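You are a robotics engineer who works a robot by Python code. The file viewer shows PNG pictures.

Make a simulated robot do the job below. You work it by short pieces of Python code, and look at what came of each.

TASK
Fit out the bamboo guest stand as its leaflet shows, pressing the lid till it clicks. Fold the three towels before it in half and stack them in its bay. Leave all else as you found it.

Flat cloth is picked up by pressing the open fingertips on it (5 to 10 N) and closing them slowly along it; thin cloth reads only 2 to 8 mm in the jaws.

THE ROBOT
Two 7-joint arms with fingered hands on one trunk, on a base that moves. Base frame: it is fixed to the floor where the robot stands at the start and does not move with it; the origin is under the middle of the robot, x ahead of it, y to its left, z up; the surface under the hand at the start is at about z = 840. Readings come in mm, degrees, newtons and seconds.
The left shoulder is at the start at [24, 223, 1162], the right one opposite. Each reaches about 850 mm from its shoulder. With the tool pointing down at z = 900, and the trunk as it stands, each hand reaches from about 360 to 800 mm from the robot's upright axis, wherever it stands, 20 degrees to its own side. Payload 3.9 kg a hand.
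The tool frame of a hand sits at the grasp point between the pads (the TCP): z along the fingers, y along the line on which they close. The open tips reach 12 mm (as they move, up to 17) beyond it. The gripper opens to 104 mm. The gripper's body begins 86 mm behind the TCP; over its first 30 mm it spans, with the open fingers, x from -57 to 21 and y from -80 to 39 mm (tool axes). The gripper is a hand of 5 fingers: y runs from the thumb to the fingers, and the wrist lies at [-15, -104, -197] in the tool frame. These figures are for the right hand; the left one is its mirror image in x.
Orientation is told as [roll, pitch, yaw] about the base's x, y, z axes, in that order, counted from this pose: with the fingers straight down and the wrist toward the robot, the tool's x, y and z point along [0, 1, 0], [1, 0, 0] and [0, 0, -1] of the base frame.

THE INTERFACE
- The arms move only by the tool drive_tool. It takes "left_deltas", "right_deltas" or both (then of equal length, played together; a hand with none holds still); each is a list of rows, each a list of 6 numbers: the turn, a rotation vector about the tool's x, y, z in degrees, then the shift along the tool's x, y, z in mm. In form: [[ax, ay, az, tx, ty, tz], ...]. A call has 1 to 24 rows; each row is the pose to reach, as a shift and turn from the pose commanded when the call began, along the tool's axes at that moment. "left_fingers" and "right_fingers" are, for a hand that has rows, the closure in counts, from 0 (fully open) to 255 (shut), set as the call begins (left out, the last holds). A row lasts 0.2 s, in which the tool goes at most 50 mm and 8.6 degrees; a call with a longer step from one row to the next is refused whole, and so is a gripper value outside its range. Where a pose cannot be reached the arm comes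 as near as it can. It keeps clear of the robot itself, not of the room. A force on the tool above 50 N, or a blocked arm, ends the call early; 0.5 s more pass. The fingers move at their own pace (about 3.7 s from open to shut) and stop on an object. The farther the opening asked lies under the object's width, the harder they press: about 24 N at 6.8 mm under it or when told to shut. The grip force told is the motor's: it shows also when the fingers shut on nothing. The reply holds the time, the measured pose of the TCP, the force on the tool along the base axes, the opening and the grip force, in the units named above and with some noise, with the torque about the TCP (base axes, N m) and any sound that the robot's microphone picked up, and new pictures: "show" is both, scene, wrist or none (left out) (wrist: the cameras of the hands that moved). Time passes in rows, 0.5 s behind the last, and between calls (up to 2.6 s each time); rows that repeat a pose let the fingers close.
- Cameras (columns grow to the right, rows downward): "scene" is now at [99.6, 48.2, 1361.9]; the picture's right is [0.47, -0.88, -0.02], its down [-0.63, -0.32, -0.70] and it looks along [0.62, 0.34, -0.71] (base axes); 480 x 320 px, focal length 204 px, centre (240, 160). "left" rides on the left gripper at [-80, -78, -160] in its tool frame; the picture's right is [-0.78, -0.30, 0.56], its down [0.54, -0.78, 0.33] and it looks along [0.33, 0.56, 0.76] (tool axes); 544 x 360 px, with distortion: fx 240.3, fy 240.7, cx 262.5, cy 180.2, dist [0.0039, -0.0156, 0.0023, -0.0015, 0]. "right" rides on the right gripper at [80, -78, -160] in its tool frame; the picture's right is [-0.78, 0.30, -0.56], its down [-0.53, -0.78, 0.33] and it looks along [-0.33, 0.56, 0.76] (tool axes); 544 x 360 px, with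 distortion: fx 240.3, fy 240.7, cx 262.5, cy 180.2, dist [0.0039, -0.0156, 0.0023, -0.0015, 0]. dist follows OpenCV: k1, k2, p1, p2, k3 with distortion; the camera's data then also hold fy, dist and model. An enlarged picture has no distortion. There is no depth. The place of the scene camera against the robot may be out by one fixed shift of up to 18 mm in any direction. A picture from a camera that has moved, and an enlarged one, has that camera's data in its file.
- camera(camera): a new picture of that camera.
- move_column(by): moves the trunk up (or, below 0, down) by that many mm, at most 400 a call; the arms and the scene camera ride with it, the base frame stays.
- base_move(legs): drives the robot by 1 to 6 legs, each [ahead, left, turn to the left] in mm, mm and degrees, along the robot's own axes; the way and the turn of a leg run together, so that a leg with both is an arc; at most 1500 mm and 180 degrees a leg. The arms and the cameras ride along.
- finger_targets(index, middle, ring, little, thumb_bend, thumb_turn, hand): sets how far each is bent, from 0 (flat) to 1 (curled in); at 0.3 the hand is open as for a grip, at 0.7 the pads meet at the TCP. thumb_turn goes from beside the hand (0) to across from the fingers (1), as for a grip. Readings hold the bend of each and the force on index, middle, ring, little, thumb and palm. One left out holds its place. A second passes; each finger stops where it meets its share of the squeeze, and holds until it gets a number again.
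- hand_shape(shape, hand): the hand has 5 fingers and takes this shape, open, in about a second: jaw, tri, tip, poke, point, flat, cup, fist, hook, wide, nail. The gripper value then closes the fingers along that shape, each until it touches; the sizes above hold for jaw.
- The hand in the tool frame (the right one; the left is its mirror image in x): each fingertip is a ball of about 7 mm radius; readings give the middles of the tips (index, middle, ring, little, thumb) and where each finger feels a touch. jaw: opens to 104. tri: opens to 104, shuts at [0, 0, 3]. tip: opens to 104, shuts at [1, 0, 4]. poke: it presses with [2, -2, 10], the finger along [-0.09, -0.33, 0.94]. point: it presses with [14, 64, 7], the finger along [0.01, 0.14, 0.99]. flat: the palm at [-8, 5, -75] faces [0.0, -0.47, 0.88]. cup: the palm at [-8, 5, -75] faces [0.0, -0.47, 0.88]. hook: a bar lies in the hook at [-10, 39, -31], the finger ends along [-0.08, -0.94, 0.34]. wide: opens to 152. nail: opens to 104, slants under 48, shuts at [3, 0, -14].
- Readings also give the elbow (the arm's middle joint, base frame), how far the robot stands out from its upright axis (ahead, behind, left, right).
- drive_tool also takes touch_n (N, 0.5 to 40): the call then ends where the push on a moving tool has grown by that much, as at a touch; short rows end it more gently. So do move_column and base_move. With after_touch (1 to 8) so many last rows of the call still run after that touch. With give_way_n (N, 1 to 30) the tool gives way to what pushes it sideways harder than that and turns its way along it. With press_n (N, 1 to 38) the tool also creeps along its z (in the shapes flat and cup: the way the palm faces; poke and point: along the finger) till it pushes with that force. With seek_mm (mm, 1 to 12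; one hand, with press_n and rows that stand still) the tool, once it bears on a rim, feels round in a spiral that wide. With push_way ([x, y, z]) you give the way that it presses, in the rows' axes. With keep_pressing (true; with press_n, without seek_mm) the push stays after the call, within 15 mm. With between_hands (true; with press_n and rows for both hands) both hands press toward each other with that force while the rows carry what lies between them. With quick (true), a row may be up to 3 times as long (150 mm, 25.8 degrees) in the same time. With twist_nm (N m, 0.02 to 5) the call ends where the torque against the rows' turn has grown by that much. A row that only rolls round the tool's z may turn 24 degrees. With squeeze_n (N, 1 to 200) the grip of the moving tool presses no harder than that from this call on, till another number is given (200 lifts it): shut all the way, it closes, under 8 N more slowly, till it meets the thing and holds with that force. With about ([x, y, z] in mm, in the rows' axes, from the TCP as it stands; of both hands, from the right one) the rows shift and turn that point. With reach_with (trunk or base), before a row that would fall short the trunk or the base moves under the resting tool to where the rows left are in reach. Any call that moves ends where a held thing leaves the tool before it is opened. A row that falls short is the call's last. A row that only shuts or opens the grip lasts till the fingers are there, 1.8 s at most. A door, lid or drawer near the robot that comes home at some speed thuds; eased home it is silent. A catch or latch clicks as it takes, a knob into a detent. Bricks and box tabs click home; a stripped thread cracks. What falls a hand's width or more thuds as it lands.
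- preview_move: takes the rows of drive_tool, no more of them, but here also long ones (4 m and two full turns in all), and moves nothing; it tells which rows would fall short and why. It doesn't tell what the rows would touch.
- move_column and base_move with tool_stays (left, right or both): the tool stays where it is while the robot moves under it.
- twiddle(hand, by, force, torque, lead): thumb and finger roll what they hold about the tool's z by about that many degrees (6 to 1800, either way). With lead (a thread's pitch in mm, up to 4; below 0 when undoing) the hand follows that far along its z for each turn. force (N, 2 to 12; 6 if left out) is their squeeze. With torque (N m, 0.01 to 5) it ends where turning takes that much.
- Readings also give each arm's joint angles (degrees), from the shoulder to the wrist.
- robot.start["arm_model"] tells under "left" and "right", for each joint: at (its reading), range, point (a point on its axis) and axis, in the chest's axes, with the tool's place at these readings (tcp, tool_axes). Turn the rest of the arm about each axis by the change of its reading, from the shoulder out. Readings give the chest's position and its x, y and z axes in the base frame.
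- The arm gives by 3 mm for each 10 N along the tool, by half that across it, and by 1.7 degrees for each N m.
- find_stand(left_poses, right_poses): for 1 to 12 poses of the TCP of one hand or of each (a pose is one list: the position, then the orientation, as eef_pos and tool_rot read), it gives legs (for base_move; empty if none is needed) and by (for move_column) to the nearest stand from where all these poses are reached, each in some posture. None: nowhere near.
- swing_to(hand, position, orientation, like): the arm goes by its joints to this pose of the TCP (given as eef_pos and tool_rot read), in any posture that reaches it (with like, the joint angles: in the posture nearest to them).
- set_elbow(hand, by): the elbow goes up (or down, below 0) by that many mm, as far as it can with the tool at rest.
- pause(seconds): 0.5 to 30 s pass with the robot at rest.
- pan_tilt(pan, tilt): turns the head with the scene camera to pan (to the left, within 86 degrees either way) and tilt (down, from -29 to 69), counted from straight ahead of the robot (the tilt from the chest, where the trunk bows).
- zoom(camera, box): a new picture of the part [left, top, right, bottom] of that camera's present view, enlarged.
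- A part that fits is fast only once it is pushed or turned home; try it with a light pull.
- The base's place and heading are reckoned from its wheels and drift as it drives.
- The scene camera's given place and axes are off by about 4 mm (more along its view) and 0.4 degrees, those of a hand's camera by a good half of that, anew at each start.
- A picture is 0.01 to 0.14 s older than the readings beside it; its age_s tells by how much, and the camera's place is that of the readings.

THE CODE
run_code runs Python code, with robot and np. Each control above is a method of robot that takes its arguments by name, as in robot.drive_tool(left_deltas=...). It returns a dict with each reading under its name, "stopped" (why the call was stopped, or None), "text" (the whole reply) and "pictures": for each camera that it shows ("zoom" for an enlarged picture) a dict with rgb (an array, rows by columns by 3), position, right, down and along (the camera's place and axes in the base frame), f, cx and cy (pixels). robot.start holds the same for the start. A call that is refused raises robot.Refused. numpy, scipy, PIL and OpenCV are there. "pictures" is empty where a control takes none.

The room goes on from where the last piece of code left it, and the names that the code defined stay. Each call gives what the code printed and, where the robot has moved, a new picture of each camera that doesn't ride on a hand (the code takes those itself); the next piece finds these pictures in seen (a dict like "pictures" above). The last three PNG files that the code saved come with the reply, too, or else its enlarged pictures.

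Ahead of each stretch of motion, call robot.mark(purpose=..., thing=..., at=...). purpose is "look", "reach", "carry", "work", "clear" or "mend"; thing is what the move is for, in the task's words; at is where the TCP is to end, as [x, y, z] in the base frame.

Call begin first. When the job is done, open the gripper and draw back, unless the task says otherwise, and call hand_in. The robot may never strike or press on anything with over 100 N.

Request:
begin()

```text
The code runs in /workdir/runs/start0.
time_s: 0.0
left_eef_pos: [296.6, 404.6, 1031.9]
left_tool_rot: [0.0, 0.0, -0.1]
left_force: [0.0, 0.0, 0.0]
left_torque: [0.0, 0.0, 0.0]
left_grip_width: 103.6
left_finger_force: 0.2
left_shape: jaw
left_bend: [0.3, 0.3, 0.3, 0.3, 0.3, 0.97]
left_finger forces: [0.0, 0.1, 0.1, 0.0, 0.1, 0.1]
left_fingertips: [[-5.8, 58.9, 2.8], [10.9, 58.9, 4.1], [28.1, 59.5, 0.3], [43.0, 56.5, -19.3], [-0.3, -58.8, 2.0]]
left_joint angles: [-29.1, 66.0, 63.5, 137.6, 79.1, -91.5, 25.3]
left_elbow: [-30.0, 530.0, 1058.0]
right_eef_pos: [430.1, 68.6, 1148.4]
right_tool_rot: [-0.1, 0.1, 0.1]
right_force: [0.0, 0.0, 0.0]
right_torque: [0.0, 0.0, 0.0]
right_grip_width: 103.6
right_finger_force: 0.1
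right_shape: jaw
right_bend: [0.3, 0.3, 0.3, 0.3, 0.3, 0.97]
right_finger forces: [0.0, 0.1, 0.0, 0.0, 0.0, 0.0]
right_fingertips: [[5.5, 57.7, 2.7], [-10.7, 59.2, 4.1], [-27.6, 58.6, 0.4], [-42.5, 56.6, -18.7], [-0.6, -58.7, 2.0]]
right_joint angles: [121.2, 8.3, -86.7, 97.1, -98.1, 93.0, -91.8]
right_elbow: [311.0, -251.0, 1319.0]
trunk travel left (down, up): [-278.0, 113.0]
robot x, y, heading: [0.1, 4.4, 0.0]
stands out: [510.0, 380.0, 600.0, 300.0]
chest position: [-16.1, 2.5, 1163.1]
chest axes: [[0.9989, -0.0001, -0.0479], [0.0, 1.0, -0.0021], [0.0479, 0.0021, 0.9989]]
head pan, tilt: [27.8, 42.7]
at 0 s; pictures: scene
```

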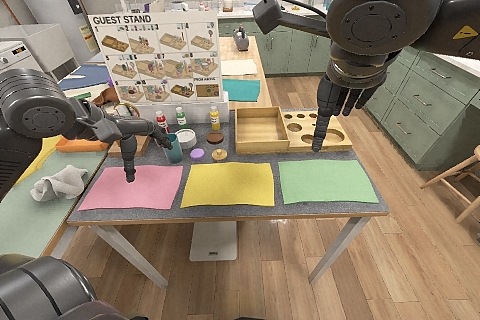

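```python
from PIL import Image
import numpy as np, json
def save(p,name,scale=1):
    im=Image.fromarray(p['rgb'].astype(np.uint8))
    if scale!=1: im=im.resize((int(im.width*scale),int(im.height*scale)),Image.LANCZOS)
    im.save(name)
print(robot.start.keys())
for k,v in robot.start['pictures'].items(): print(k,{a:b for a,b in v.items() if a!='rgb'})
z1=robot.zoom(camera='scene',box=[85,5,235,105])['pictures']['zoom']
print(z1['rgb'].shape)
save(z1,'z1.png',2)
z2=robot.zoom(camera='scene',box=[100,90,240,183])['pictures']['zoom']
save(z2,'z2.png',2)
z3=robot.zoom(camera='scene',box=[225,85,365,178])['pictures']['zoom']
save(z3,'z3.png',2)
```

```text
dict_keys(['stopped', 'text', 'time_s', 'left_eef_pos', 'left_tool_rot', 'left_force', 'left_torque', 'left_grip_width', 'left_finger_force', 'left_shape', 'left_bend', 'left_finger forces', 'left_fingertips', 'left_joint angles', 'left_elbow', 'right_eef_pos', 'right_tool_rot', 'right_force', 'right_torque', 'right_grip_width', 'right_finger_force', 'right_shape', 'right_bend', 'right_finger forces', 'right_fingertips', 'right_joint angles', 'right_elbow', 'trunk travel left (down, up)', 'robot x, y, heading', 'stands out', 'chest position', 'chest axes', 'head pan, tilt', 'pictures', 'arm_model'])
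scene {'position': array([  99.6,   48.2, 1361.9]), 'right': array([ 0.4658, -0.8846, -0.0204]), 'down': array([-0.6349, -0.3181, -0.7041]), 'along': array([ 0.6163,  0.341 , -0.7098]), 'f': 204.0, 'cx': 240.0, 'cy': 160.0, 'age_s': 0.023}
right {'position': array([ 352.2,  148.6, 1307. ]), 'right': array([ 0.2974, -0.7748,  0.5579]), 'down': array([-0.7756, -0.5368, -0.332 ]), 'along': array([ 0.5568, -0.334 , -0.7605]), 'f': 240.3, 'cx': 262.5, 'cy': 180.2, 'fy': 240.7, 'dist': array([ 0.0039, -0.0156,  0.0023, -0.0015,  0.    ]), 'model': 'radial', 'age_s': 0.045}
left {'position': array([ 218.2,  324.2, 1190.7]), 'right': array([-0.2965, -0.7755, -0.5575]), 'down': array([-0.7748,  0.5366, -0.3342]), 'along': array([ 0.5583,  0.3328, -0.7599]), 'f': 240.3, 'cx': 262.5, 'cy': 180.2, 'fy': 240.7, 'dist': array([ 0.0039, -0.0156,  0.0023, -0.0015,  0.    ]), 'model': 'radial', 'age_s': 0.03}
(320, 480, 3)
at 0 s; pictures: z1.png, z2.png, z3.png
```

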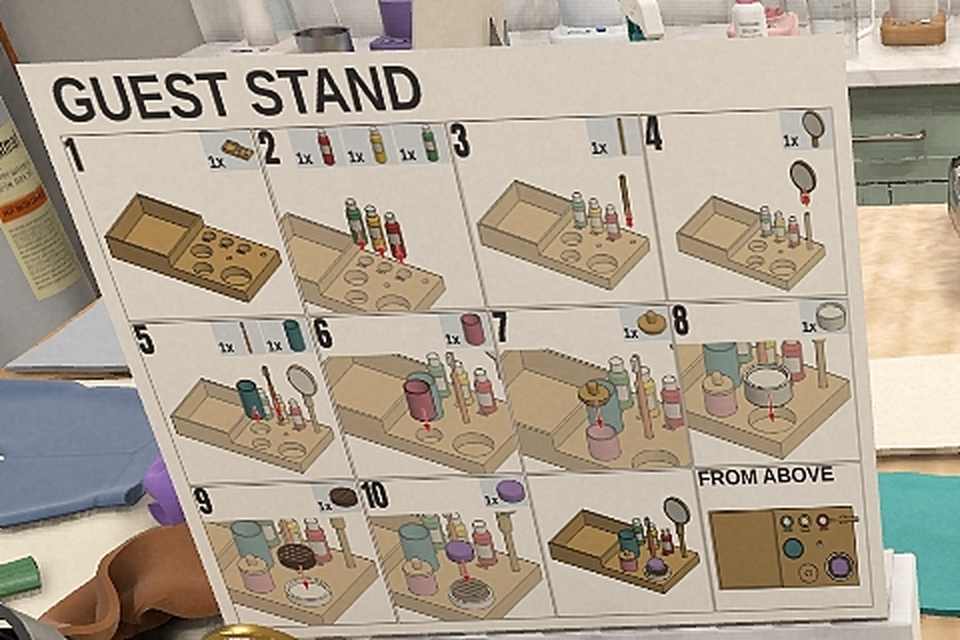

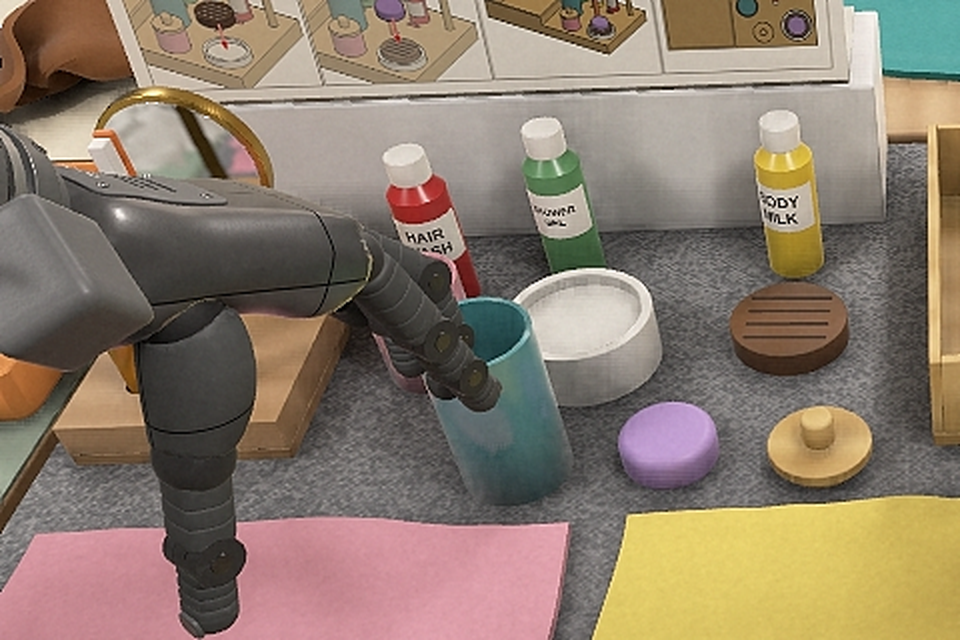

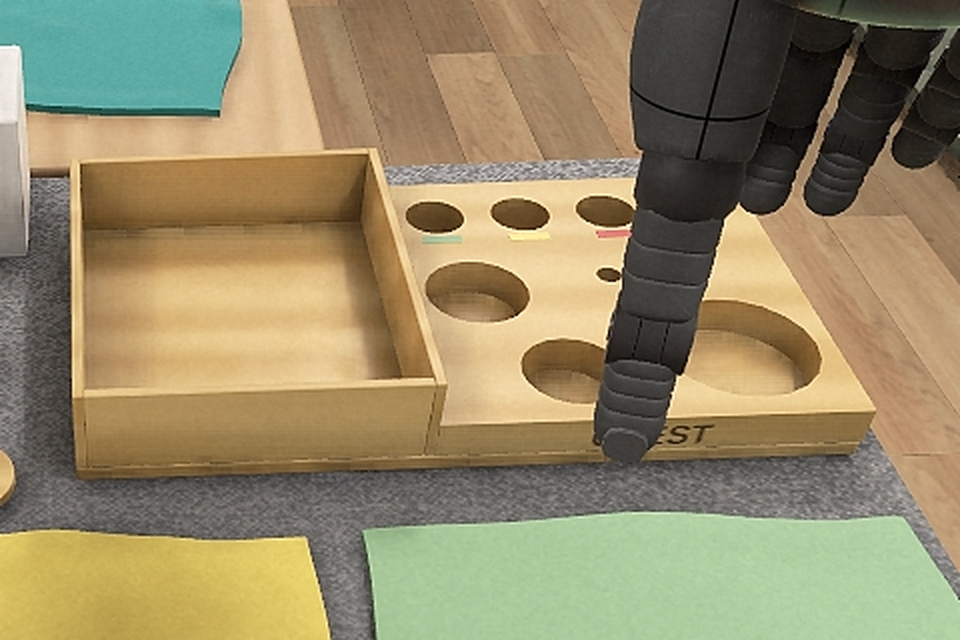

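```python
def zs(cam,box,name=None,scale=2):
    p=robot.zoom(camera=cam,box=box)['pictures']['zoom']
    if name: save(p,name,scale)
    return p
ims=[]
boxes=[[92,20,162,58],[150,18,220,56],[102,48,172,86],[155,46,225,84],[112,72,182,110],[160,70,230,108]]
for i in range(0,6,2):
    a=zs('scene',boxes[i]); b=zs('scene',boxes[i+1])
    print(a['rgb'].shape,a['f'])
    im=np.concatenate([a['rgb'],b['rgb']],1)
    Image.fromarray(im).resize((im.shape[1]*2,im.shape[0]*2),Image.LANCZOS).save(f'l{i}.png')
```

```text
(320, 480, 3) 1399.0
(320, 480, 3) 1399.0
(320, 480, 3) 1399.0
at 0 s; pictures: l0.png, l2.png, l4.png
```

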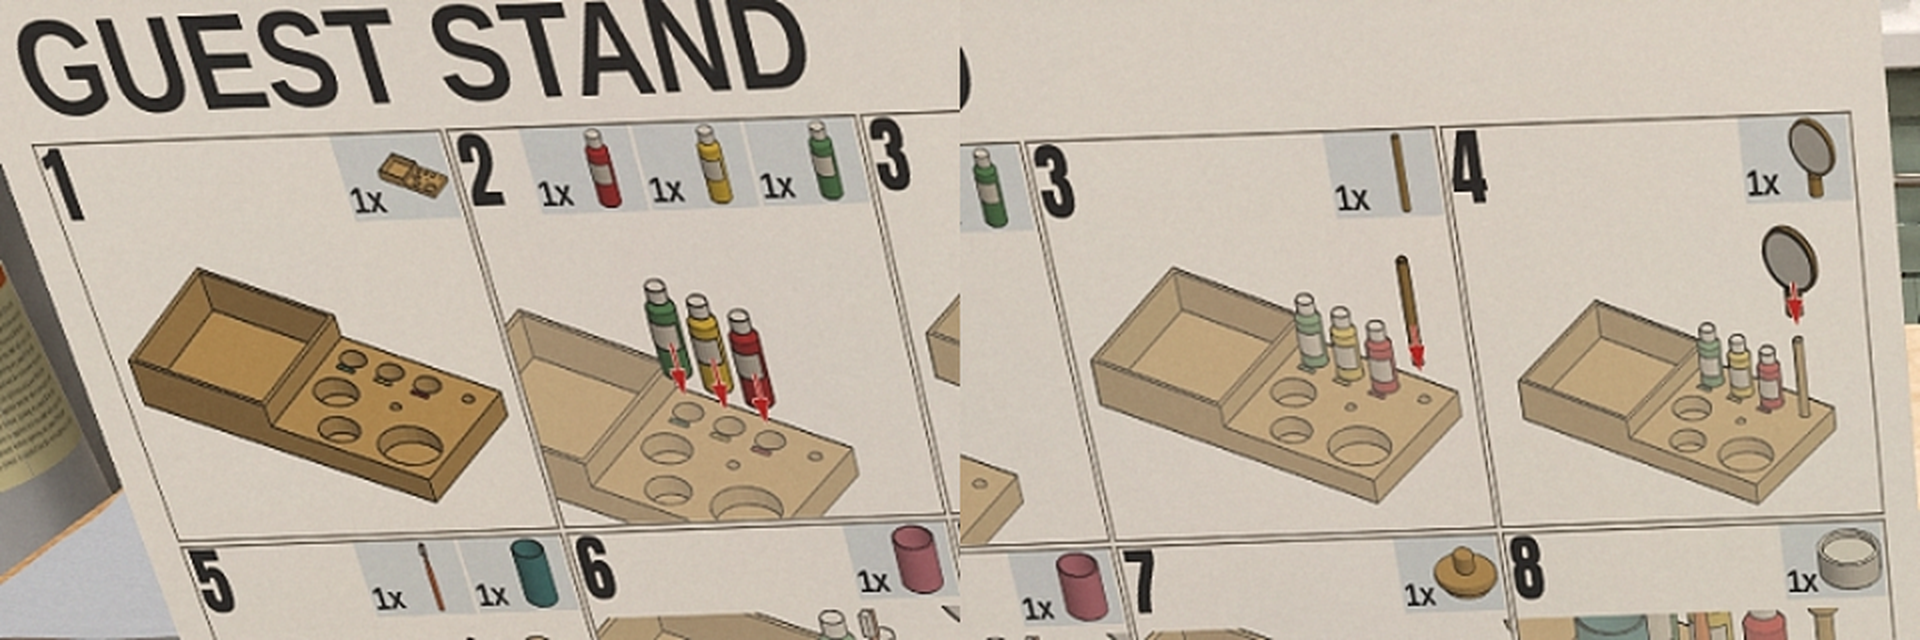

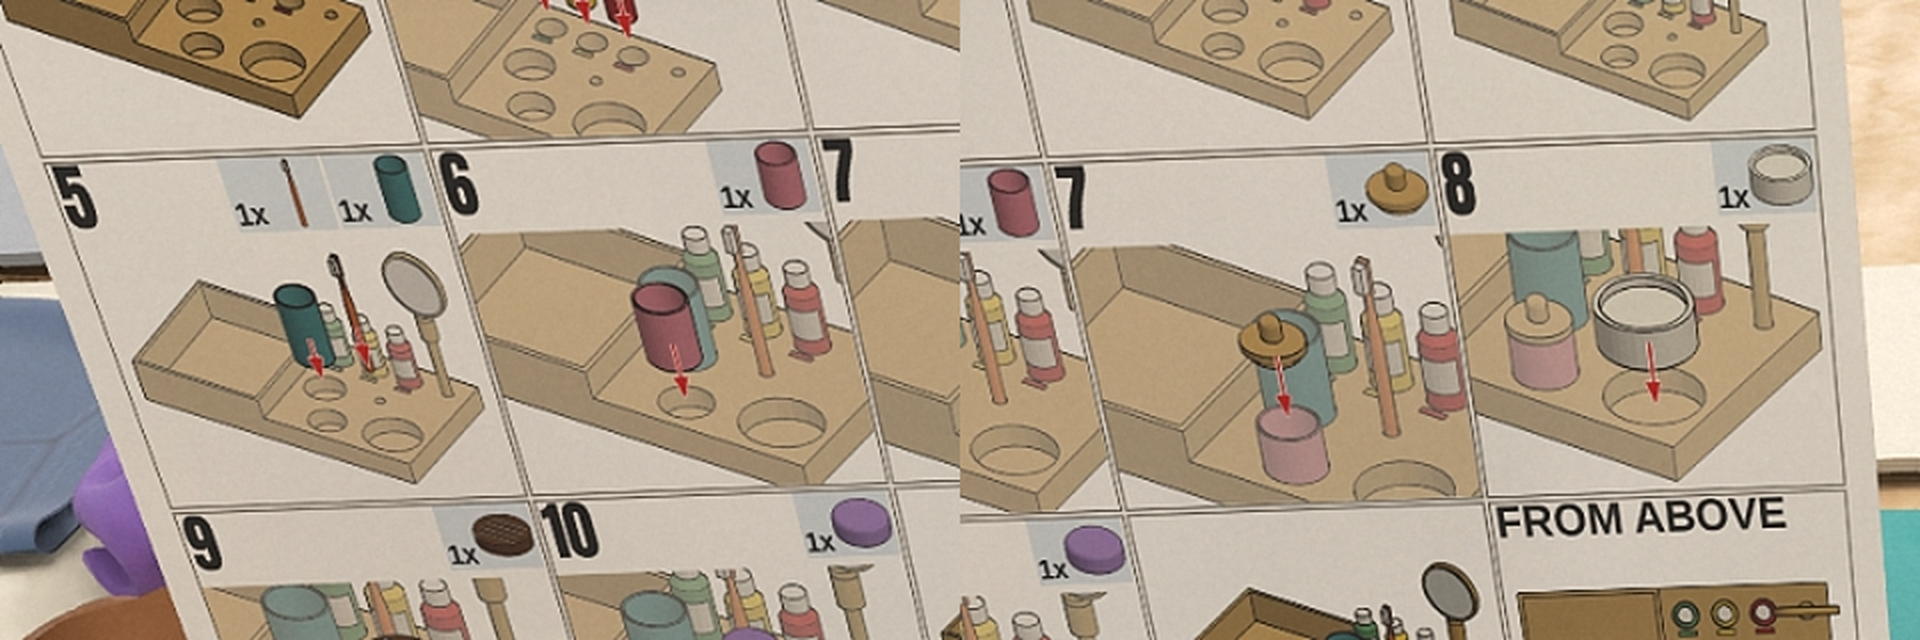

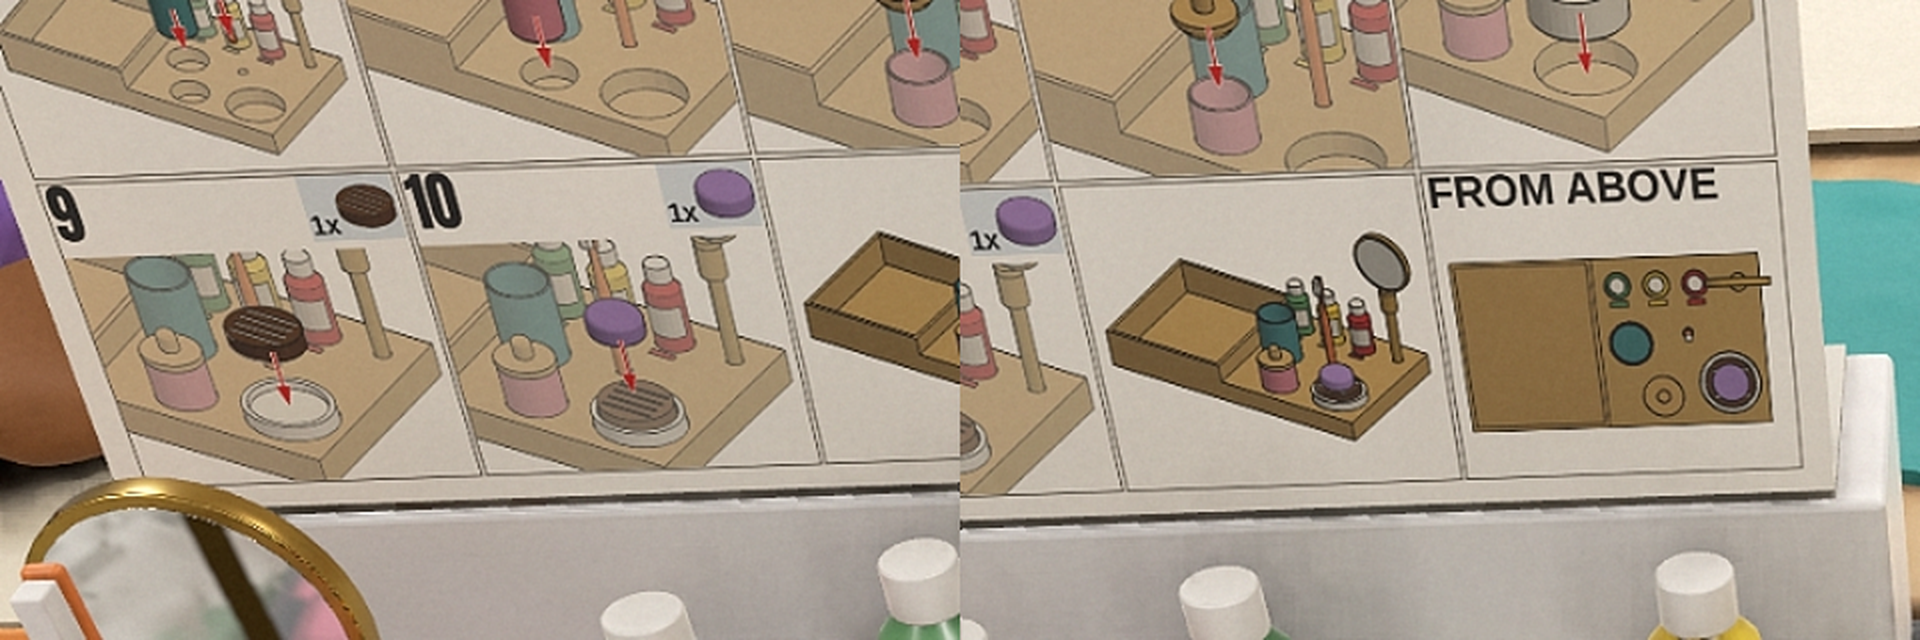

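```python
pl=robot.camera(camera='left')['pictures']['left']; save(pl,'cl.png',2)
pr=robot.camera(camera='right')['pictures']['right']; save(pr,'cr.png',2)
ps=robot.camera(camera='scene')['pictures']['scene']; save(ps,'cs.png',3)
print(robot.start['arm_model'])
print(robot.start['text'])
```

```text
{'left': {'at': [-29.14, 66.03, 63.49, 137.63, 79.11, -91.47, 25.3], 'range': [[-66.0, 170.0], [-23.0, 147.0], [-147.0, 147.0], [2.0, 144.0], [-164.0, 164.0], [-115.0, 115.0], [-172.0, 172.0]], 'point': [[39.9, 151.1, 0.9], [39.9, 220.6, 1.1], [20.5, 310.4, -33.6], [-9.1, 527.4, -104.6], [65.4, 503.4, -44.3], [204.6, 414.7, 78.3], [239.8, 414.8, 36.0]], 'axis': [[0.0001, -1.0, -0.0021], [0.8735, 0.0011, -0.4869], [0.1979, -0.9145, 0.3529], [0.5831, -0.1796, -0.7923], [-0.6772, 0.4312, -0.5961], [-0.3305, -0.9022, -0.2772], [-0.6398, -0.0018, 0.7686]], 'slides': [False, False, False, False, False, False, False], 'tcp': [318.5, 400.2, -113.7], 'tool_axes': [[0.0023, 1.0, 0.0042], [0.9988, -0.0025, 0.0484], [0.0484, 0.0041, -0.9988]]}, 'right': {'at': [121.17, 8.3, -86.69, 97.05, -98.11, 92.97, -91.76], 'range': [[-66.0, 170.0], [-23.0, 147.0], [-147.0, 147.0], [2.0, 144.0], [-164.0, 164.0], [-115.0, 115.0], [-172.0, 172.0]], 'point': [[40.0, -156.0, 0.3], [40.0, -225.5, 0.1], [123.2, -239.8, 50.4], [319.2, -253.4, 170.3], [335.2, -157.3, 186.8], [332.8, 47.9, 199.7], [367.9, 48.1, 157.3]], 'axis': [[0.0001, -1.0, -0.0021], [0.5176, 0.0019, -0.8556], [0.8467, -0.1454, 0.5119], [-0.5239, -0.059, 0.8497], [-0.0113, 0.998, 0.0623], [-0.7693, 0.0311, -0.6381], [0.6385, 0.0034, -0.7696]], 'slides': [False, False, False, False, False, False, False], 'tcp': [446.3, 63.7, 7.6], 'tool_axes': [[-0.0019, 1.0, 0.0029], [0.9989, 0.0017, 0.0468], [0.0468, 0.0029, -0.9989]]}}
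time_s: 0.0
left_eef_pos: [296.6, 404.6, 1031.9]
left_tool_rot: [0.0, 0.0, -0.1]
left_force: [0.0, 0.0, 0.0]
left_torque: [0.0, 0.0, 0.0]
left_grip_width: 103.6
left_finger_force: 0.2
left_shape: jaw
left_bend: [0.3, 0.3, 0.3, 0.3, 0.3, 0.97]
left_finger forces: [0.0, 0.1, 0.1, 0.0, 0.1, 0.1]
left_fingertips: [[-5.8, 58.9, 2.8], [10.9, 58.9, 4.1], [28.1, 59.5, 0.3], [43.0, 56.5, -19.3], [-0.3, -58.8, 2.0]]
left_joint angles: [-29.1, 66.0, 63.5, 137.6, 79.1, -91.5, 25.3]
left_elbow: [-30.0, 530.0, 1058.0]
right_eef_pos: [430.1, 68.6, 1148.4]
right_tool_rot: [-0.1, 0.1, 0.1]
right_force: [0.0, 0.0, 0.0]
right_torque: [0.0, 0.0, 0.0]
right_grip_width: 103.6
right_finger_force: 0.1
right_shape: jaw
right_bend: [0.3, 0.3, 0.3, 0.3, 0.3, 0.97]
right_finger forces: [0.0, 0.1, 0.0, 0.0, 0.0, 0.0]
right_fingertips: [[5.5, 57.7, 2.7], [-10.7, 59.2, 4.1], [-27.6, 58.6, 0.4], [-42.5, 56.6, -18.7], [-0.6, -58.7, 2.0]]
right_joint angles: [121.2, 8.3, -86.7, 97.1, -98.1, 93.0, -91.8]
right_elbow: [311.0, -251.0, 1319.0]
trunk travel left (down, up): [-278.0, 113.0]
robot x, y, heading: [0.1, 4.4, 0.0]
stands out: [510.0, 380.0, 600.0, 300.0]
chest position: [-16.1, 2.5, 1163.1]
chest axes: [[0.9989, -0.0001, -0.0479], [0.0, 1.0, -0.0021], [0.0479, 0.0021, 0.9989]]
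head pan, tilt: [27.8, 42.7]
at 0 s; pictures: cl.png, cr.png, cs.png
```

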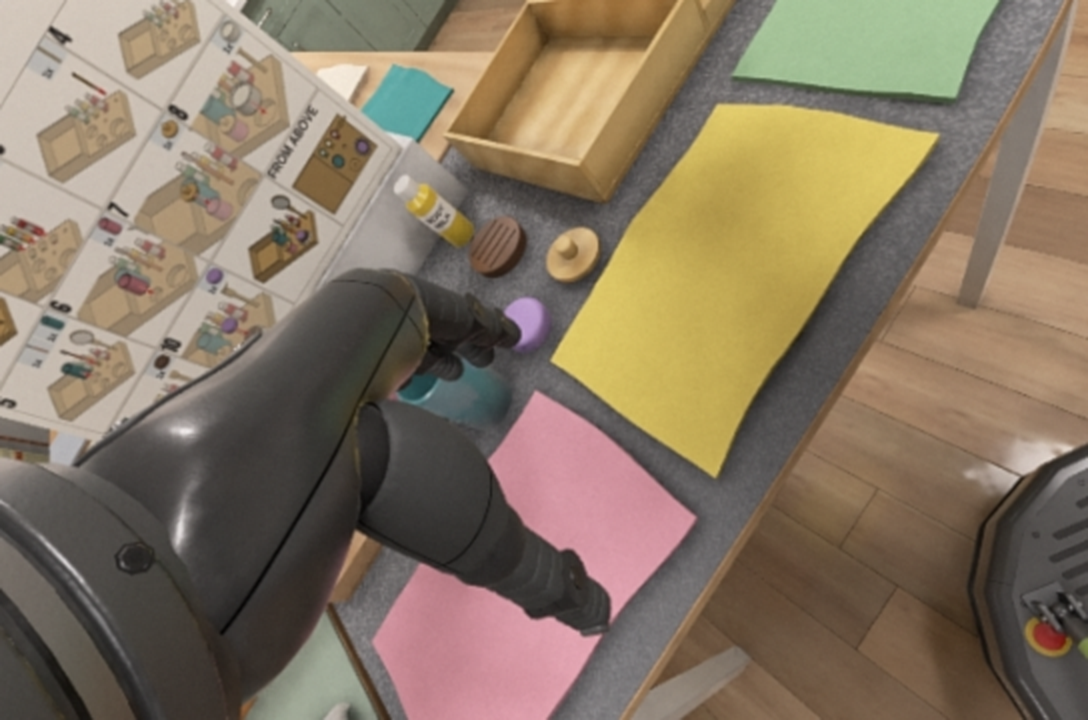

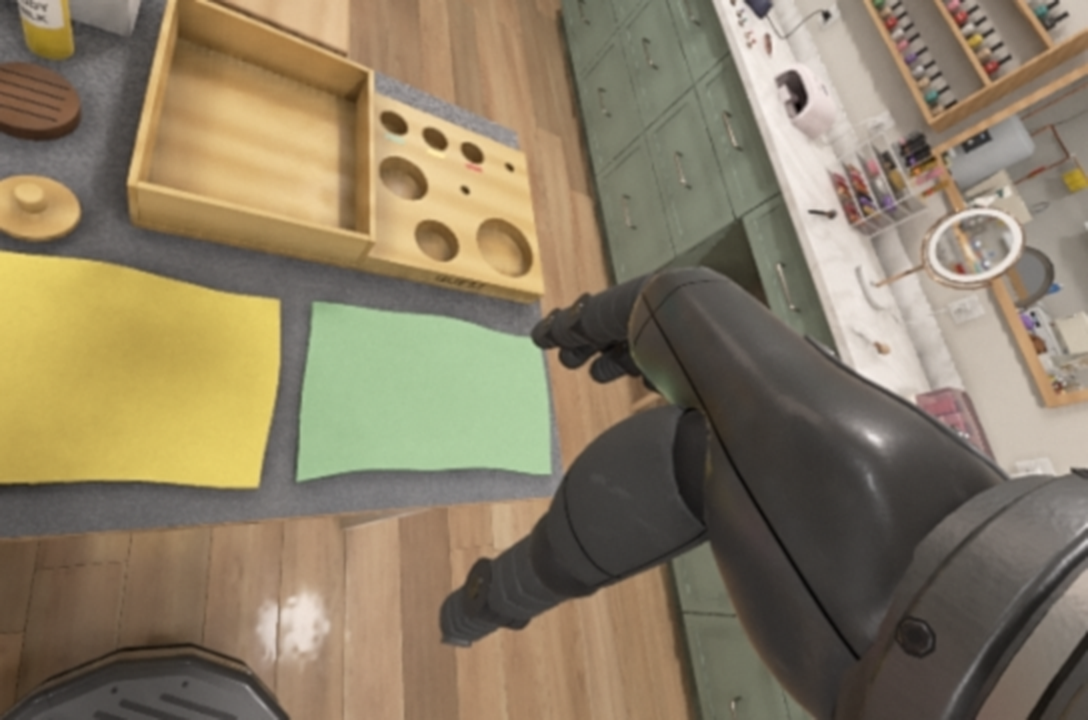

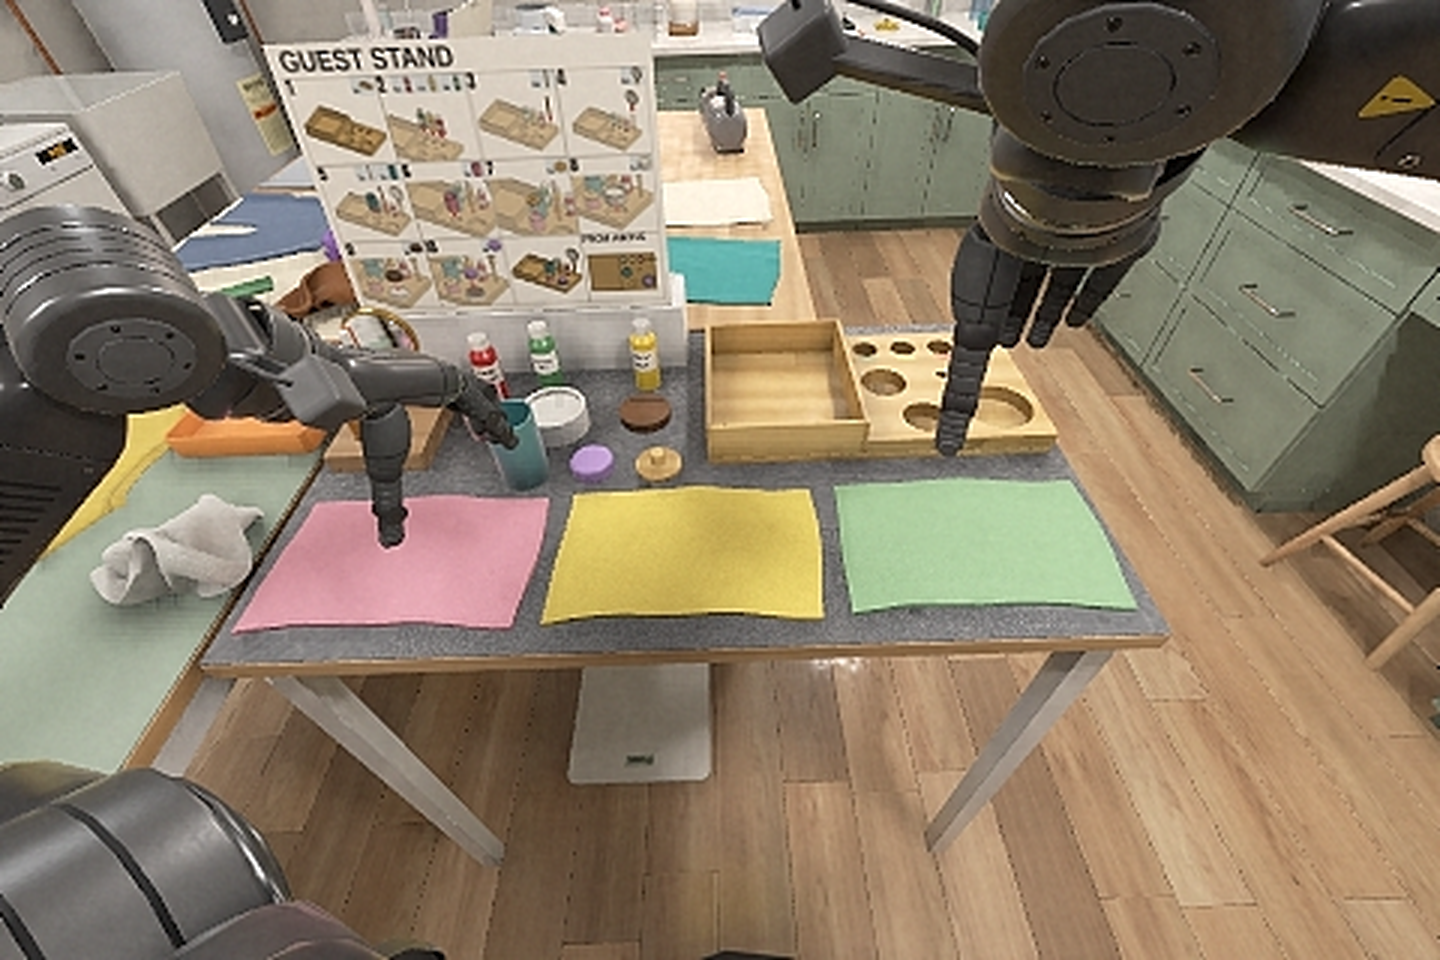

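```python
import cv2
from scipy.spatial.transform import Rotation as Rot
from PIL import ImageDraw
np.set_printoptions(precision=1,suppress=True,linewidth=150)
def Kmat(p): return np.array([[p['f'],0,p['cx']],[0,p.get('fy',p['f']),p['cy']],[0,0,1.]])
def Rc(p): return np.array([p['right'],p['down'],p['along']],float)
def ray(p,u,v):
    if p.get('dist') is not None:
        xy=cv2.undistortPoints(np.array([[[u,v]]],float),Kmat(p),np.array(p['dist'],float))[0,0]
    else: xy=np.array([(u-p['cx'])/p['f'],(v-p['cy'])/p.get('fy',p['f'])])
    d=Rc(p).T@np.array([xy[0],xy[1],1]); return np.array(p['position'],float),d/np.linalg.norm(d)
def onz(p,u,v,z):
    o,d=ray(p,u,v); return o+d*(z-o[2])/d[2]
def proj(p,X):
    X=np.atleast_2d(np.array(X,float)); c=(X-p['position'])@Rc(p).T
    x=c[:,0]/c[:,2]; y=c[:,1]/c[:,2]
    if p.get('dist') is not None:
        k1,k2,p1,p2,k3=p['dist']; r2=x*x+y*y; r2=np.minimum(r2,4); g=1+k1*r2+k2*r2*r2+k3*r2**3
        x,y=x*g+2*p1*x*y+p2*(r2+2*x*x), y*g+p1*(r2+2*y*y)+2*p2*x*y
    uv=np.stack([x*p['f']+p['cx'],y*p.get('fy',p['f'])+p['cy']],1)
    uv[c[:,2]<=0]=-1e4
    return uv
def tri(*obs):
    A=np.zeros((3,3));b=np.zeros(3);rs=[]
    for p,u,v in obs:
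        o,d=ray(p,u,v); M=np.eye(3)-np.outer(d,d); A+=M;b+=M@o; rs.append((o,M))
    X=np.linalg.solve(A,b)
    return X,[round(float(np.linalg.norm(M@(X-o))),1) for o,M in rs]
print({k:v for k,v in z3.items() if k!='rgb'})
for n,(u,v) in dict(fl=(203/3,663/3),fr=(1170/3,632/3)).items(): print(n,onz(ps,u,v,840))
# towel corners triangulated
print('yellow FL',tri((ps,541/3,623/3),(pl,717/2,476/2)))
print('yellow FR',tri((ps,823/3,616/3),(pl,938/2,133/2),(pr,258/2,487/2)))
print('green FL',tri((ps,855/3,611/3),(pl,957/2,98/2),(pr,297/2,480/2)))
print('green BL',tri((ps,835/3,486/3),(pl,734/2,76/2),(pr,314/2,302/2)))
print('green FR',tri((ps,1137/3,608/3),(pr,551/2,473/2)))
print('pink FR',tri((ps,513/3,626/3),(pl,696/2,518/2)))
```

```text
{'position': array([  99.6,   48.2, 1361.9]), 'right': array([ 0.5, -0.9, -0. ]), 'down': array([-0.6, -0.3, -0.7]), 'along': array([ 0.6,  0.3, -0.7]), 'f': 699.5, 'cx': 51.4, 'cy': 257.7, 'age_s': 0.023}
fl [118.6 622.1 840. ]
fr [ 564.3 -177.1  840. ]
yellow FL (array([307.3, 377.2, 818.1]), [0.0, 0.0])
yellow FR (array([433. , 126.6, 837.6]), [5.2, 3.7, 5.3])
green FL (array([451.2, 101.1, 836.5]), [6.1, 1.7, 5.9])
green BL (array([610.3, 179.1, 833.7]), [5.1, 1.7, 5.0])
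green FR (array([ 584.5, -149.1,  831.8]), [2.7, 2.7])
pink FR (array([291.6, 405.9, 811.1]), [2.5, 2.5])
at 0 s; pictures: none, as the robot has not moved
```

```python
print(onz(ps,570/3,778/3,20),onz(ps,710/3,778/3,20), onz(ps,490/3,862/3,0),onz(ps,930/3,850/3,0))
R1=zs('right',[55,0,295,160],'r1.png',2.5)
print(R1['rgb'].shape,R1['f'],R1['cx'],R1['cy'],R1['right'],R1['along'])
R2=zs('right',[175,35,295,155],'r2.png',2.5)
print(R2['rgb'].shape,R2['f'],R2['cx'],R2['cy'])
L1=zs('left',[180,20,360,200],'l1.png',2.5)
print(L1['rgb'].shape,L1['f'],L1['cx'],L1['cy'])
```

```text
[346.8 564.3  20. ] [481.6 304.   20. ] [153.2 614.7   0. ] [ 567.2 -136.4    0. ]
(358, 544, 3) 521.4 466.5 402.1 [ 0.3 -0.8  0.6] [ 0.6 -0.3 -0.8]
(358, 544, 3) 714.2 353.5 433.1
(358, 544, 3) 474.7 256.3 319.2
at 0 s; pictures: r1.png, r2.png, l1.png
```

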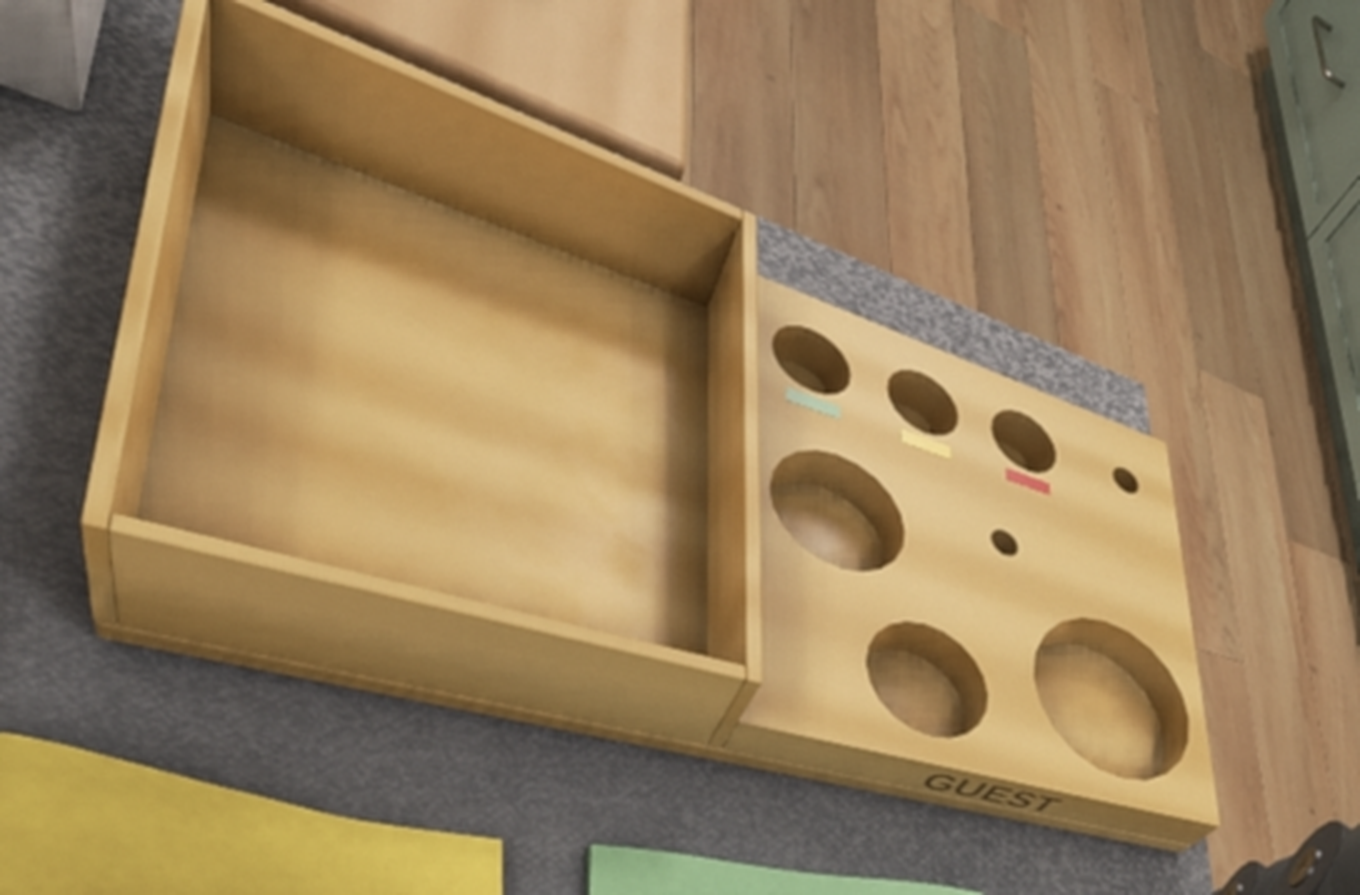

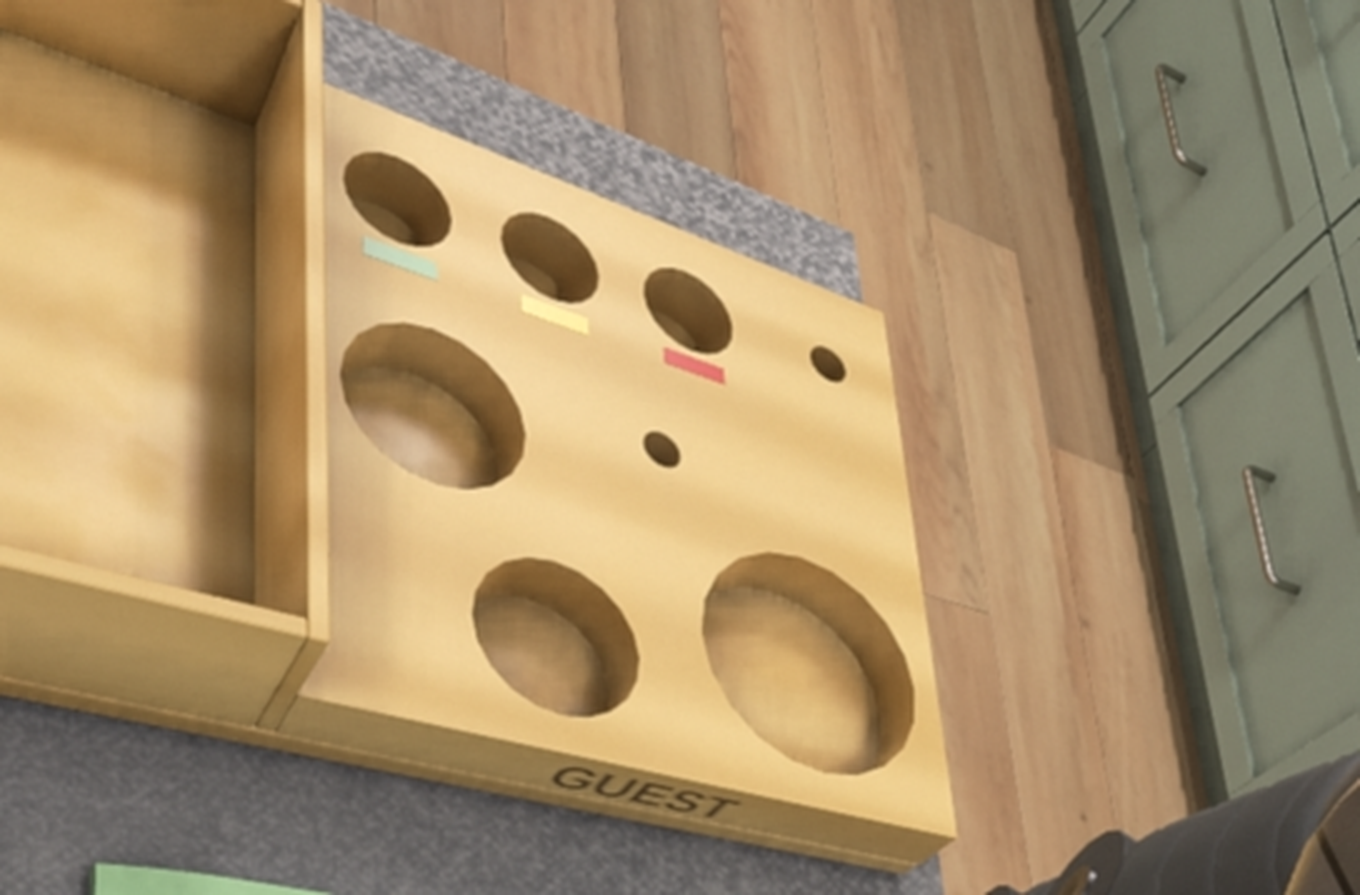

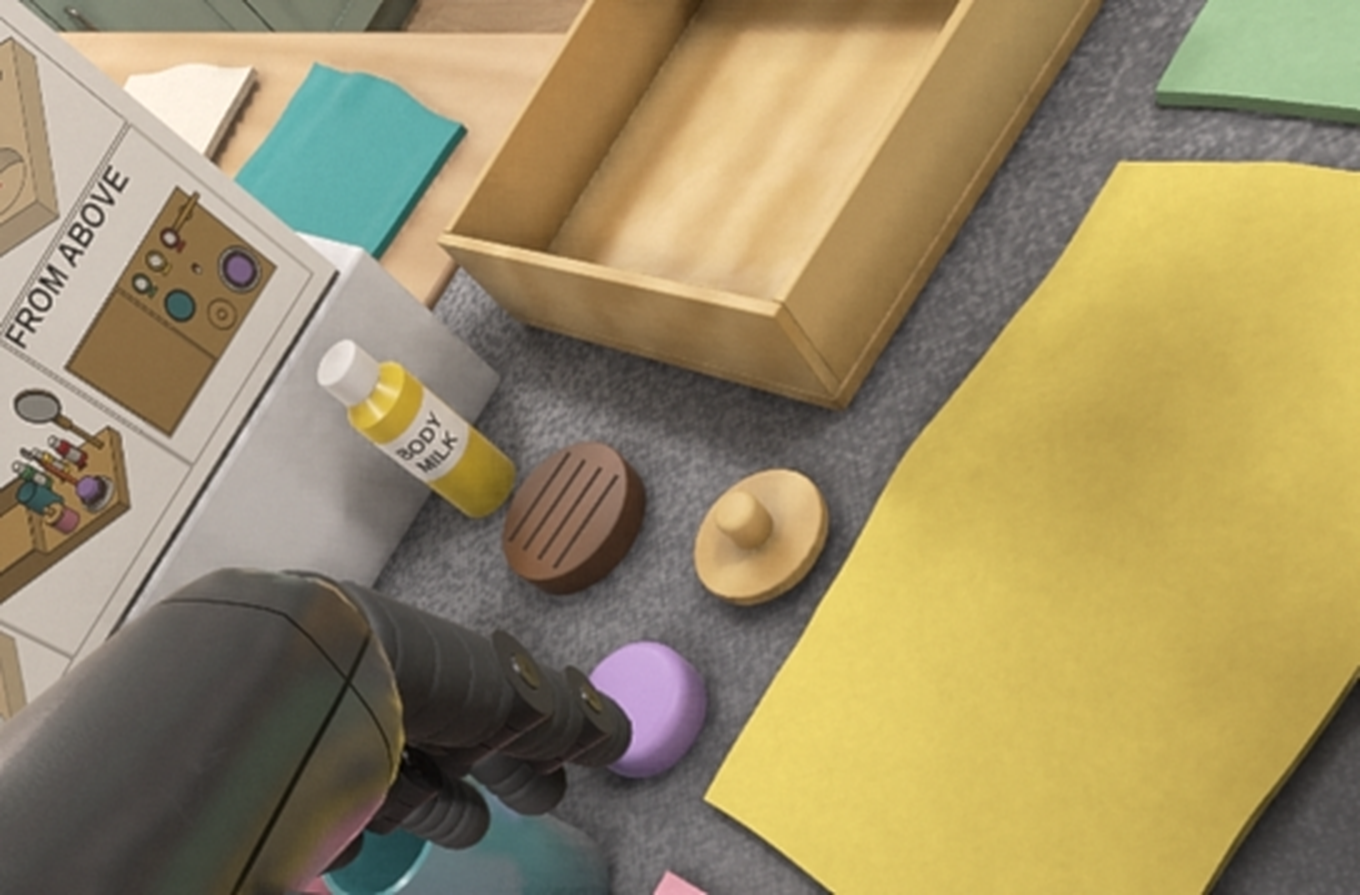

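```python
s=2.5
pts={
 'bayFLtop':[(R1,83/s,522/s),(L1,778/s,316/s),(z3,72/2,398/2)],
 'bayFLbot':[(R1,97/s,637/s),(L1,846/s,408/s),(z3,78/2,478/2)],
 'yelBR':[(R1,502/s,839/s),(L1,1121/s,162/s),(z3,306/2,537/2)],
 'grnBL':[(R1,590/s,845/s),(L1,1158/s,92/s),(z3,363/2,529/2)],
 'whiteFR':[(R1,80/s,110/s),(L1,499/s,378/s),(z3,28/2,254/2)],
}
from scipy.optimize import least_squares
XS={}
for n,o in pts.items():
    X,e=tri(*o[:2]); XS[n]=X; print(n,X,e, 'scene err px',proj(o[2][0],X)[0]-o[2][1:])
def sh(p,d):
    q=dict(p); q['position']=np.array(p['position'])+d; return q
def res(d): return np.concatenate([proj(sh(o[2][0],d),XS[n])[0]-o[2][1:] for n,o in pts.items()])
r=least_squares(res,np.zeros(3)); print(r.x,r.fun)
```

```text
bayFLtop [571.7 335.4 901.2] [0.8, 0.8] scene err px [-8.8 -6.5]
bayFLbot [570.5 334.6 845.5] [0.1, 0.1] scene err px [-9.3 -5.8]
yelBR [585.4 208.5 843.6] [0.2, 0.2] scene err px [-9.5 -5.5]
grnBL [601.6 184.4 844.2] [0.1, 0.1] scene err px [-10.2  -4.4]
whiteFR [746.1 467.2 840.6] [0.4, 0.4] scene err px [-7.8 -4.9]
[-1.3 10.4  4.8] [ 0.9 -0.7 -0.1 -0.4  0.   0.2 -0.7  1.2 -0.1 -0.4]
at 0 s; pictures: none, as the robot has not moved
```

```python
SH=r.x.copy()
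TH=np.radians(29.0)
EU=np.array([np.sin(TH),-np.cos(TH),0]); EV=np.array([np.cos(TH),np.sin(TH),0]); EZ=np.array([0,0,1.])
def W(u,v,z): return u*EU+v*EV+z*EZ
def T(X): X=np.array(X); return np.array([X@EU,X@EV,X[2]])
def ortho(p,z,u0,u1,v0,v1,sc=2,name=None,grid=50):
    us=u0+(np.arange(int((u1-u0)*sc))+.5)/sc; vs=v1-(np.arange(int((v1-v0)*sc))+.5)/sc
    U,V=np.meshgrid(us,vs); X=U[...,None]*EU+V[...,None]*EV+z*EZ
    uv=proj(p,X.reshape(-1,3)).reshape(U.shape+(2,)).astype(np.float32)-0.5
    im=cv2.remap(p['rgb'].astype(np.uint8),uv[...,0],uv[...,1],cv2.INTER_CUBIC)
    raw=im.copy()
    I=Image.fromarray(im); d=ImageDraw.Draw(I,'RGBA')
    if grid:
        for u in range(int(np.ceil(u0/grid)*grid),int(u1)+1,grid):
            d.line([((u-u0)*sc,0),((u-u0)*sc,I.height)],fill=(0,0,255,70)); d.text(((u-u0)*sc+2,2),str(u),fill=(255,0,0))
        for v in range(int(np.ceil(v0/grid)*grid),int(v1)+1,grid):
            d.line([(0,(v1-v)*sc),(I.width,(v1-v)*sc)],fill=(0,0,255,70)); d.text((2,(v1-v)*sc+2),str(v),fill=(255,0,0))
    if name: I.save(name)
    return raw
pz=sh(zs('scene',[50,60,400,293]),SH)
ortho(pz,842,-550,500,380,960,1.5,'o1.png')
ortho(R2,873,150,450,640,900,4,'o2.png',grid=20)
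for n,o in {'hole1':[(R2,398/s,199/s),(sh(z3,SH),435/2,216/2)],'hole2':[(R2,550/s,258/s),(sh(z3,SH),520/2,213/2)],'tb':[(R2,661/s,449/s),(sh(z3,SH),609/2,274/2)],'cornerFR':[(R2,955/s,837/s),(sh(z3,SH),875/2,410/2)],'bayFRtop':[(R2,328/s,641/s),(sh(z3,SH),446/2,385/2)],'bayBR':[(R1,755/s,215/s),(sh(z3,SH),376/2,149/2)],'bayBL':[(L1,439/s,241/s),(sh(z3,SH),71/2,160/2)]}.items():
    X,e=tri(*o); print(n,T(X),e)
for n in XS: print(n,T(XS[n]))
```

```text
hole1 [207.2 848.5 880.3] [0.2, 0.2]
hole2 [258.4 845.2 882.8] [0.2, 0.2]
tb [296.2 783.  880.3] [0.0, 0.0]
cornerFR [399.6 657.2 880.4] [0.3, 0.3]
bayFRtop [174.7 661.8 902.4] [0.5, 0.5]
bayBR [176.1 893.9 900.9] [0.6, 0.6]
bayBL [-16.4 887.4 903.3] [0.1, 0.1]
bayFLtop [-16.2 662.6 901.2]
bayFLbot [-16.  661.2 845.5]
yelBR [101.4 613.1 843.6]
grnBL [130.4 615.6 844.2]
whiteFR [-46.9 879.1 840.6]
at 0 s; pictures: o1.png, o2.png
```

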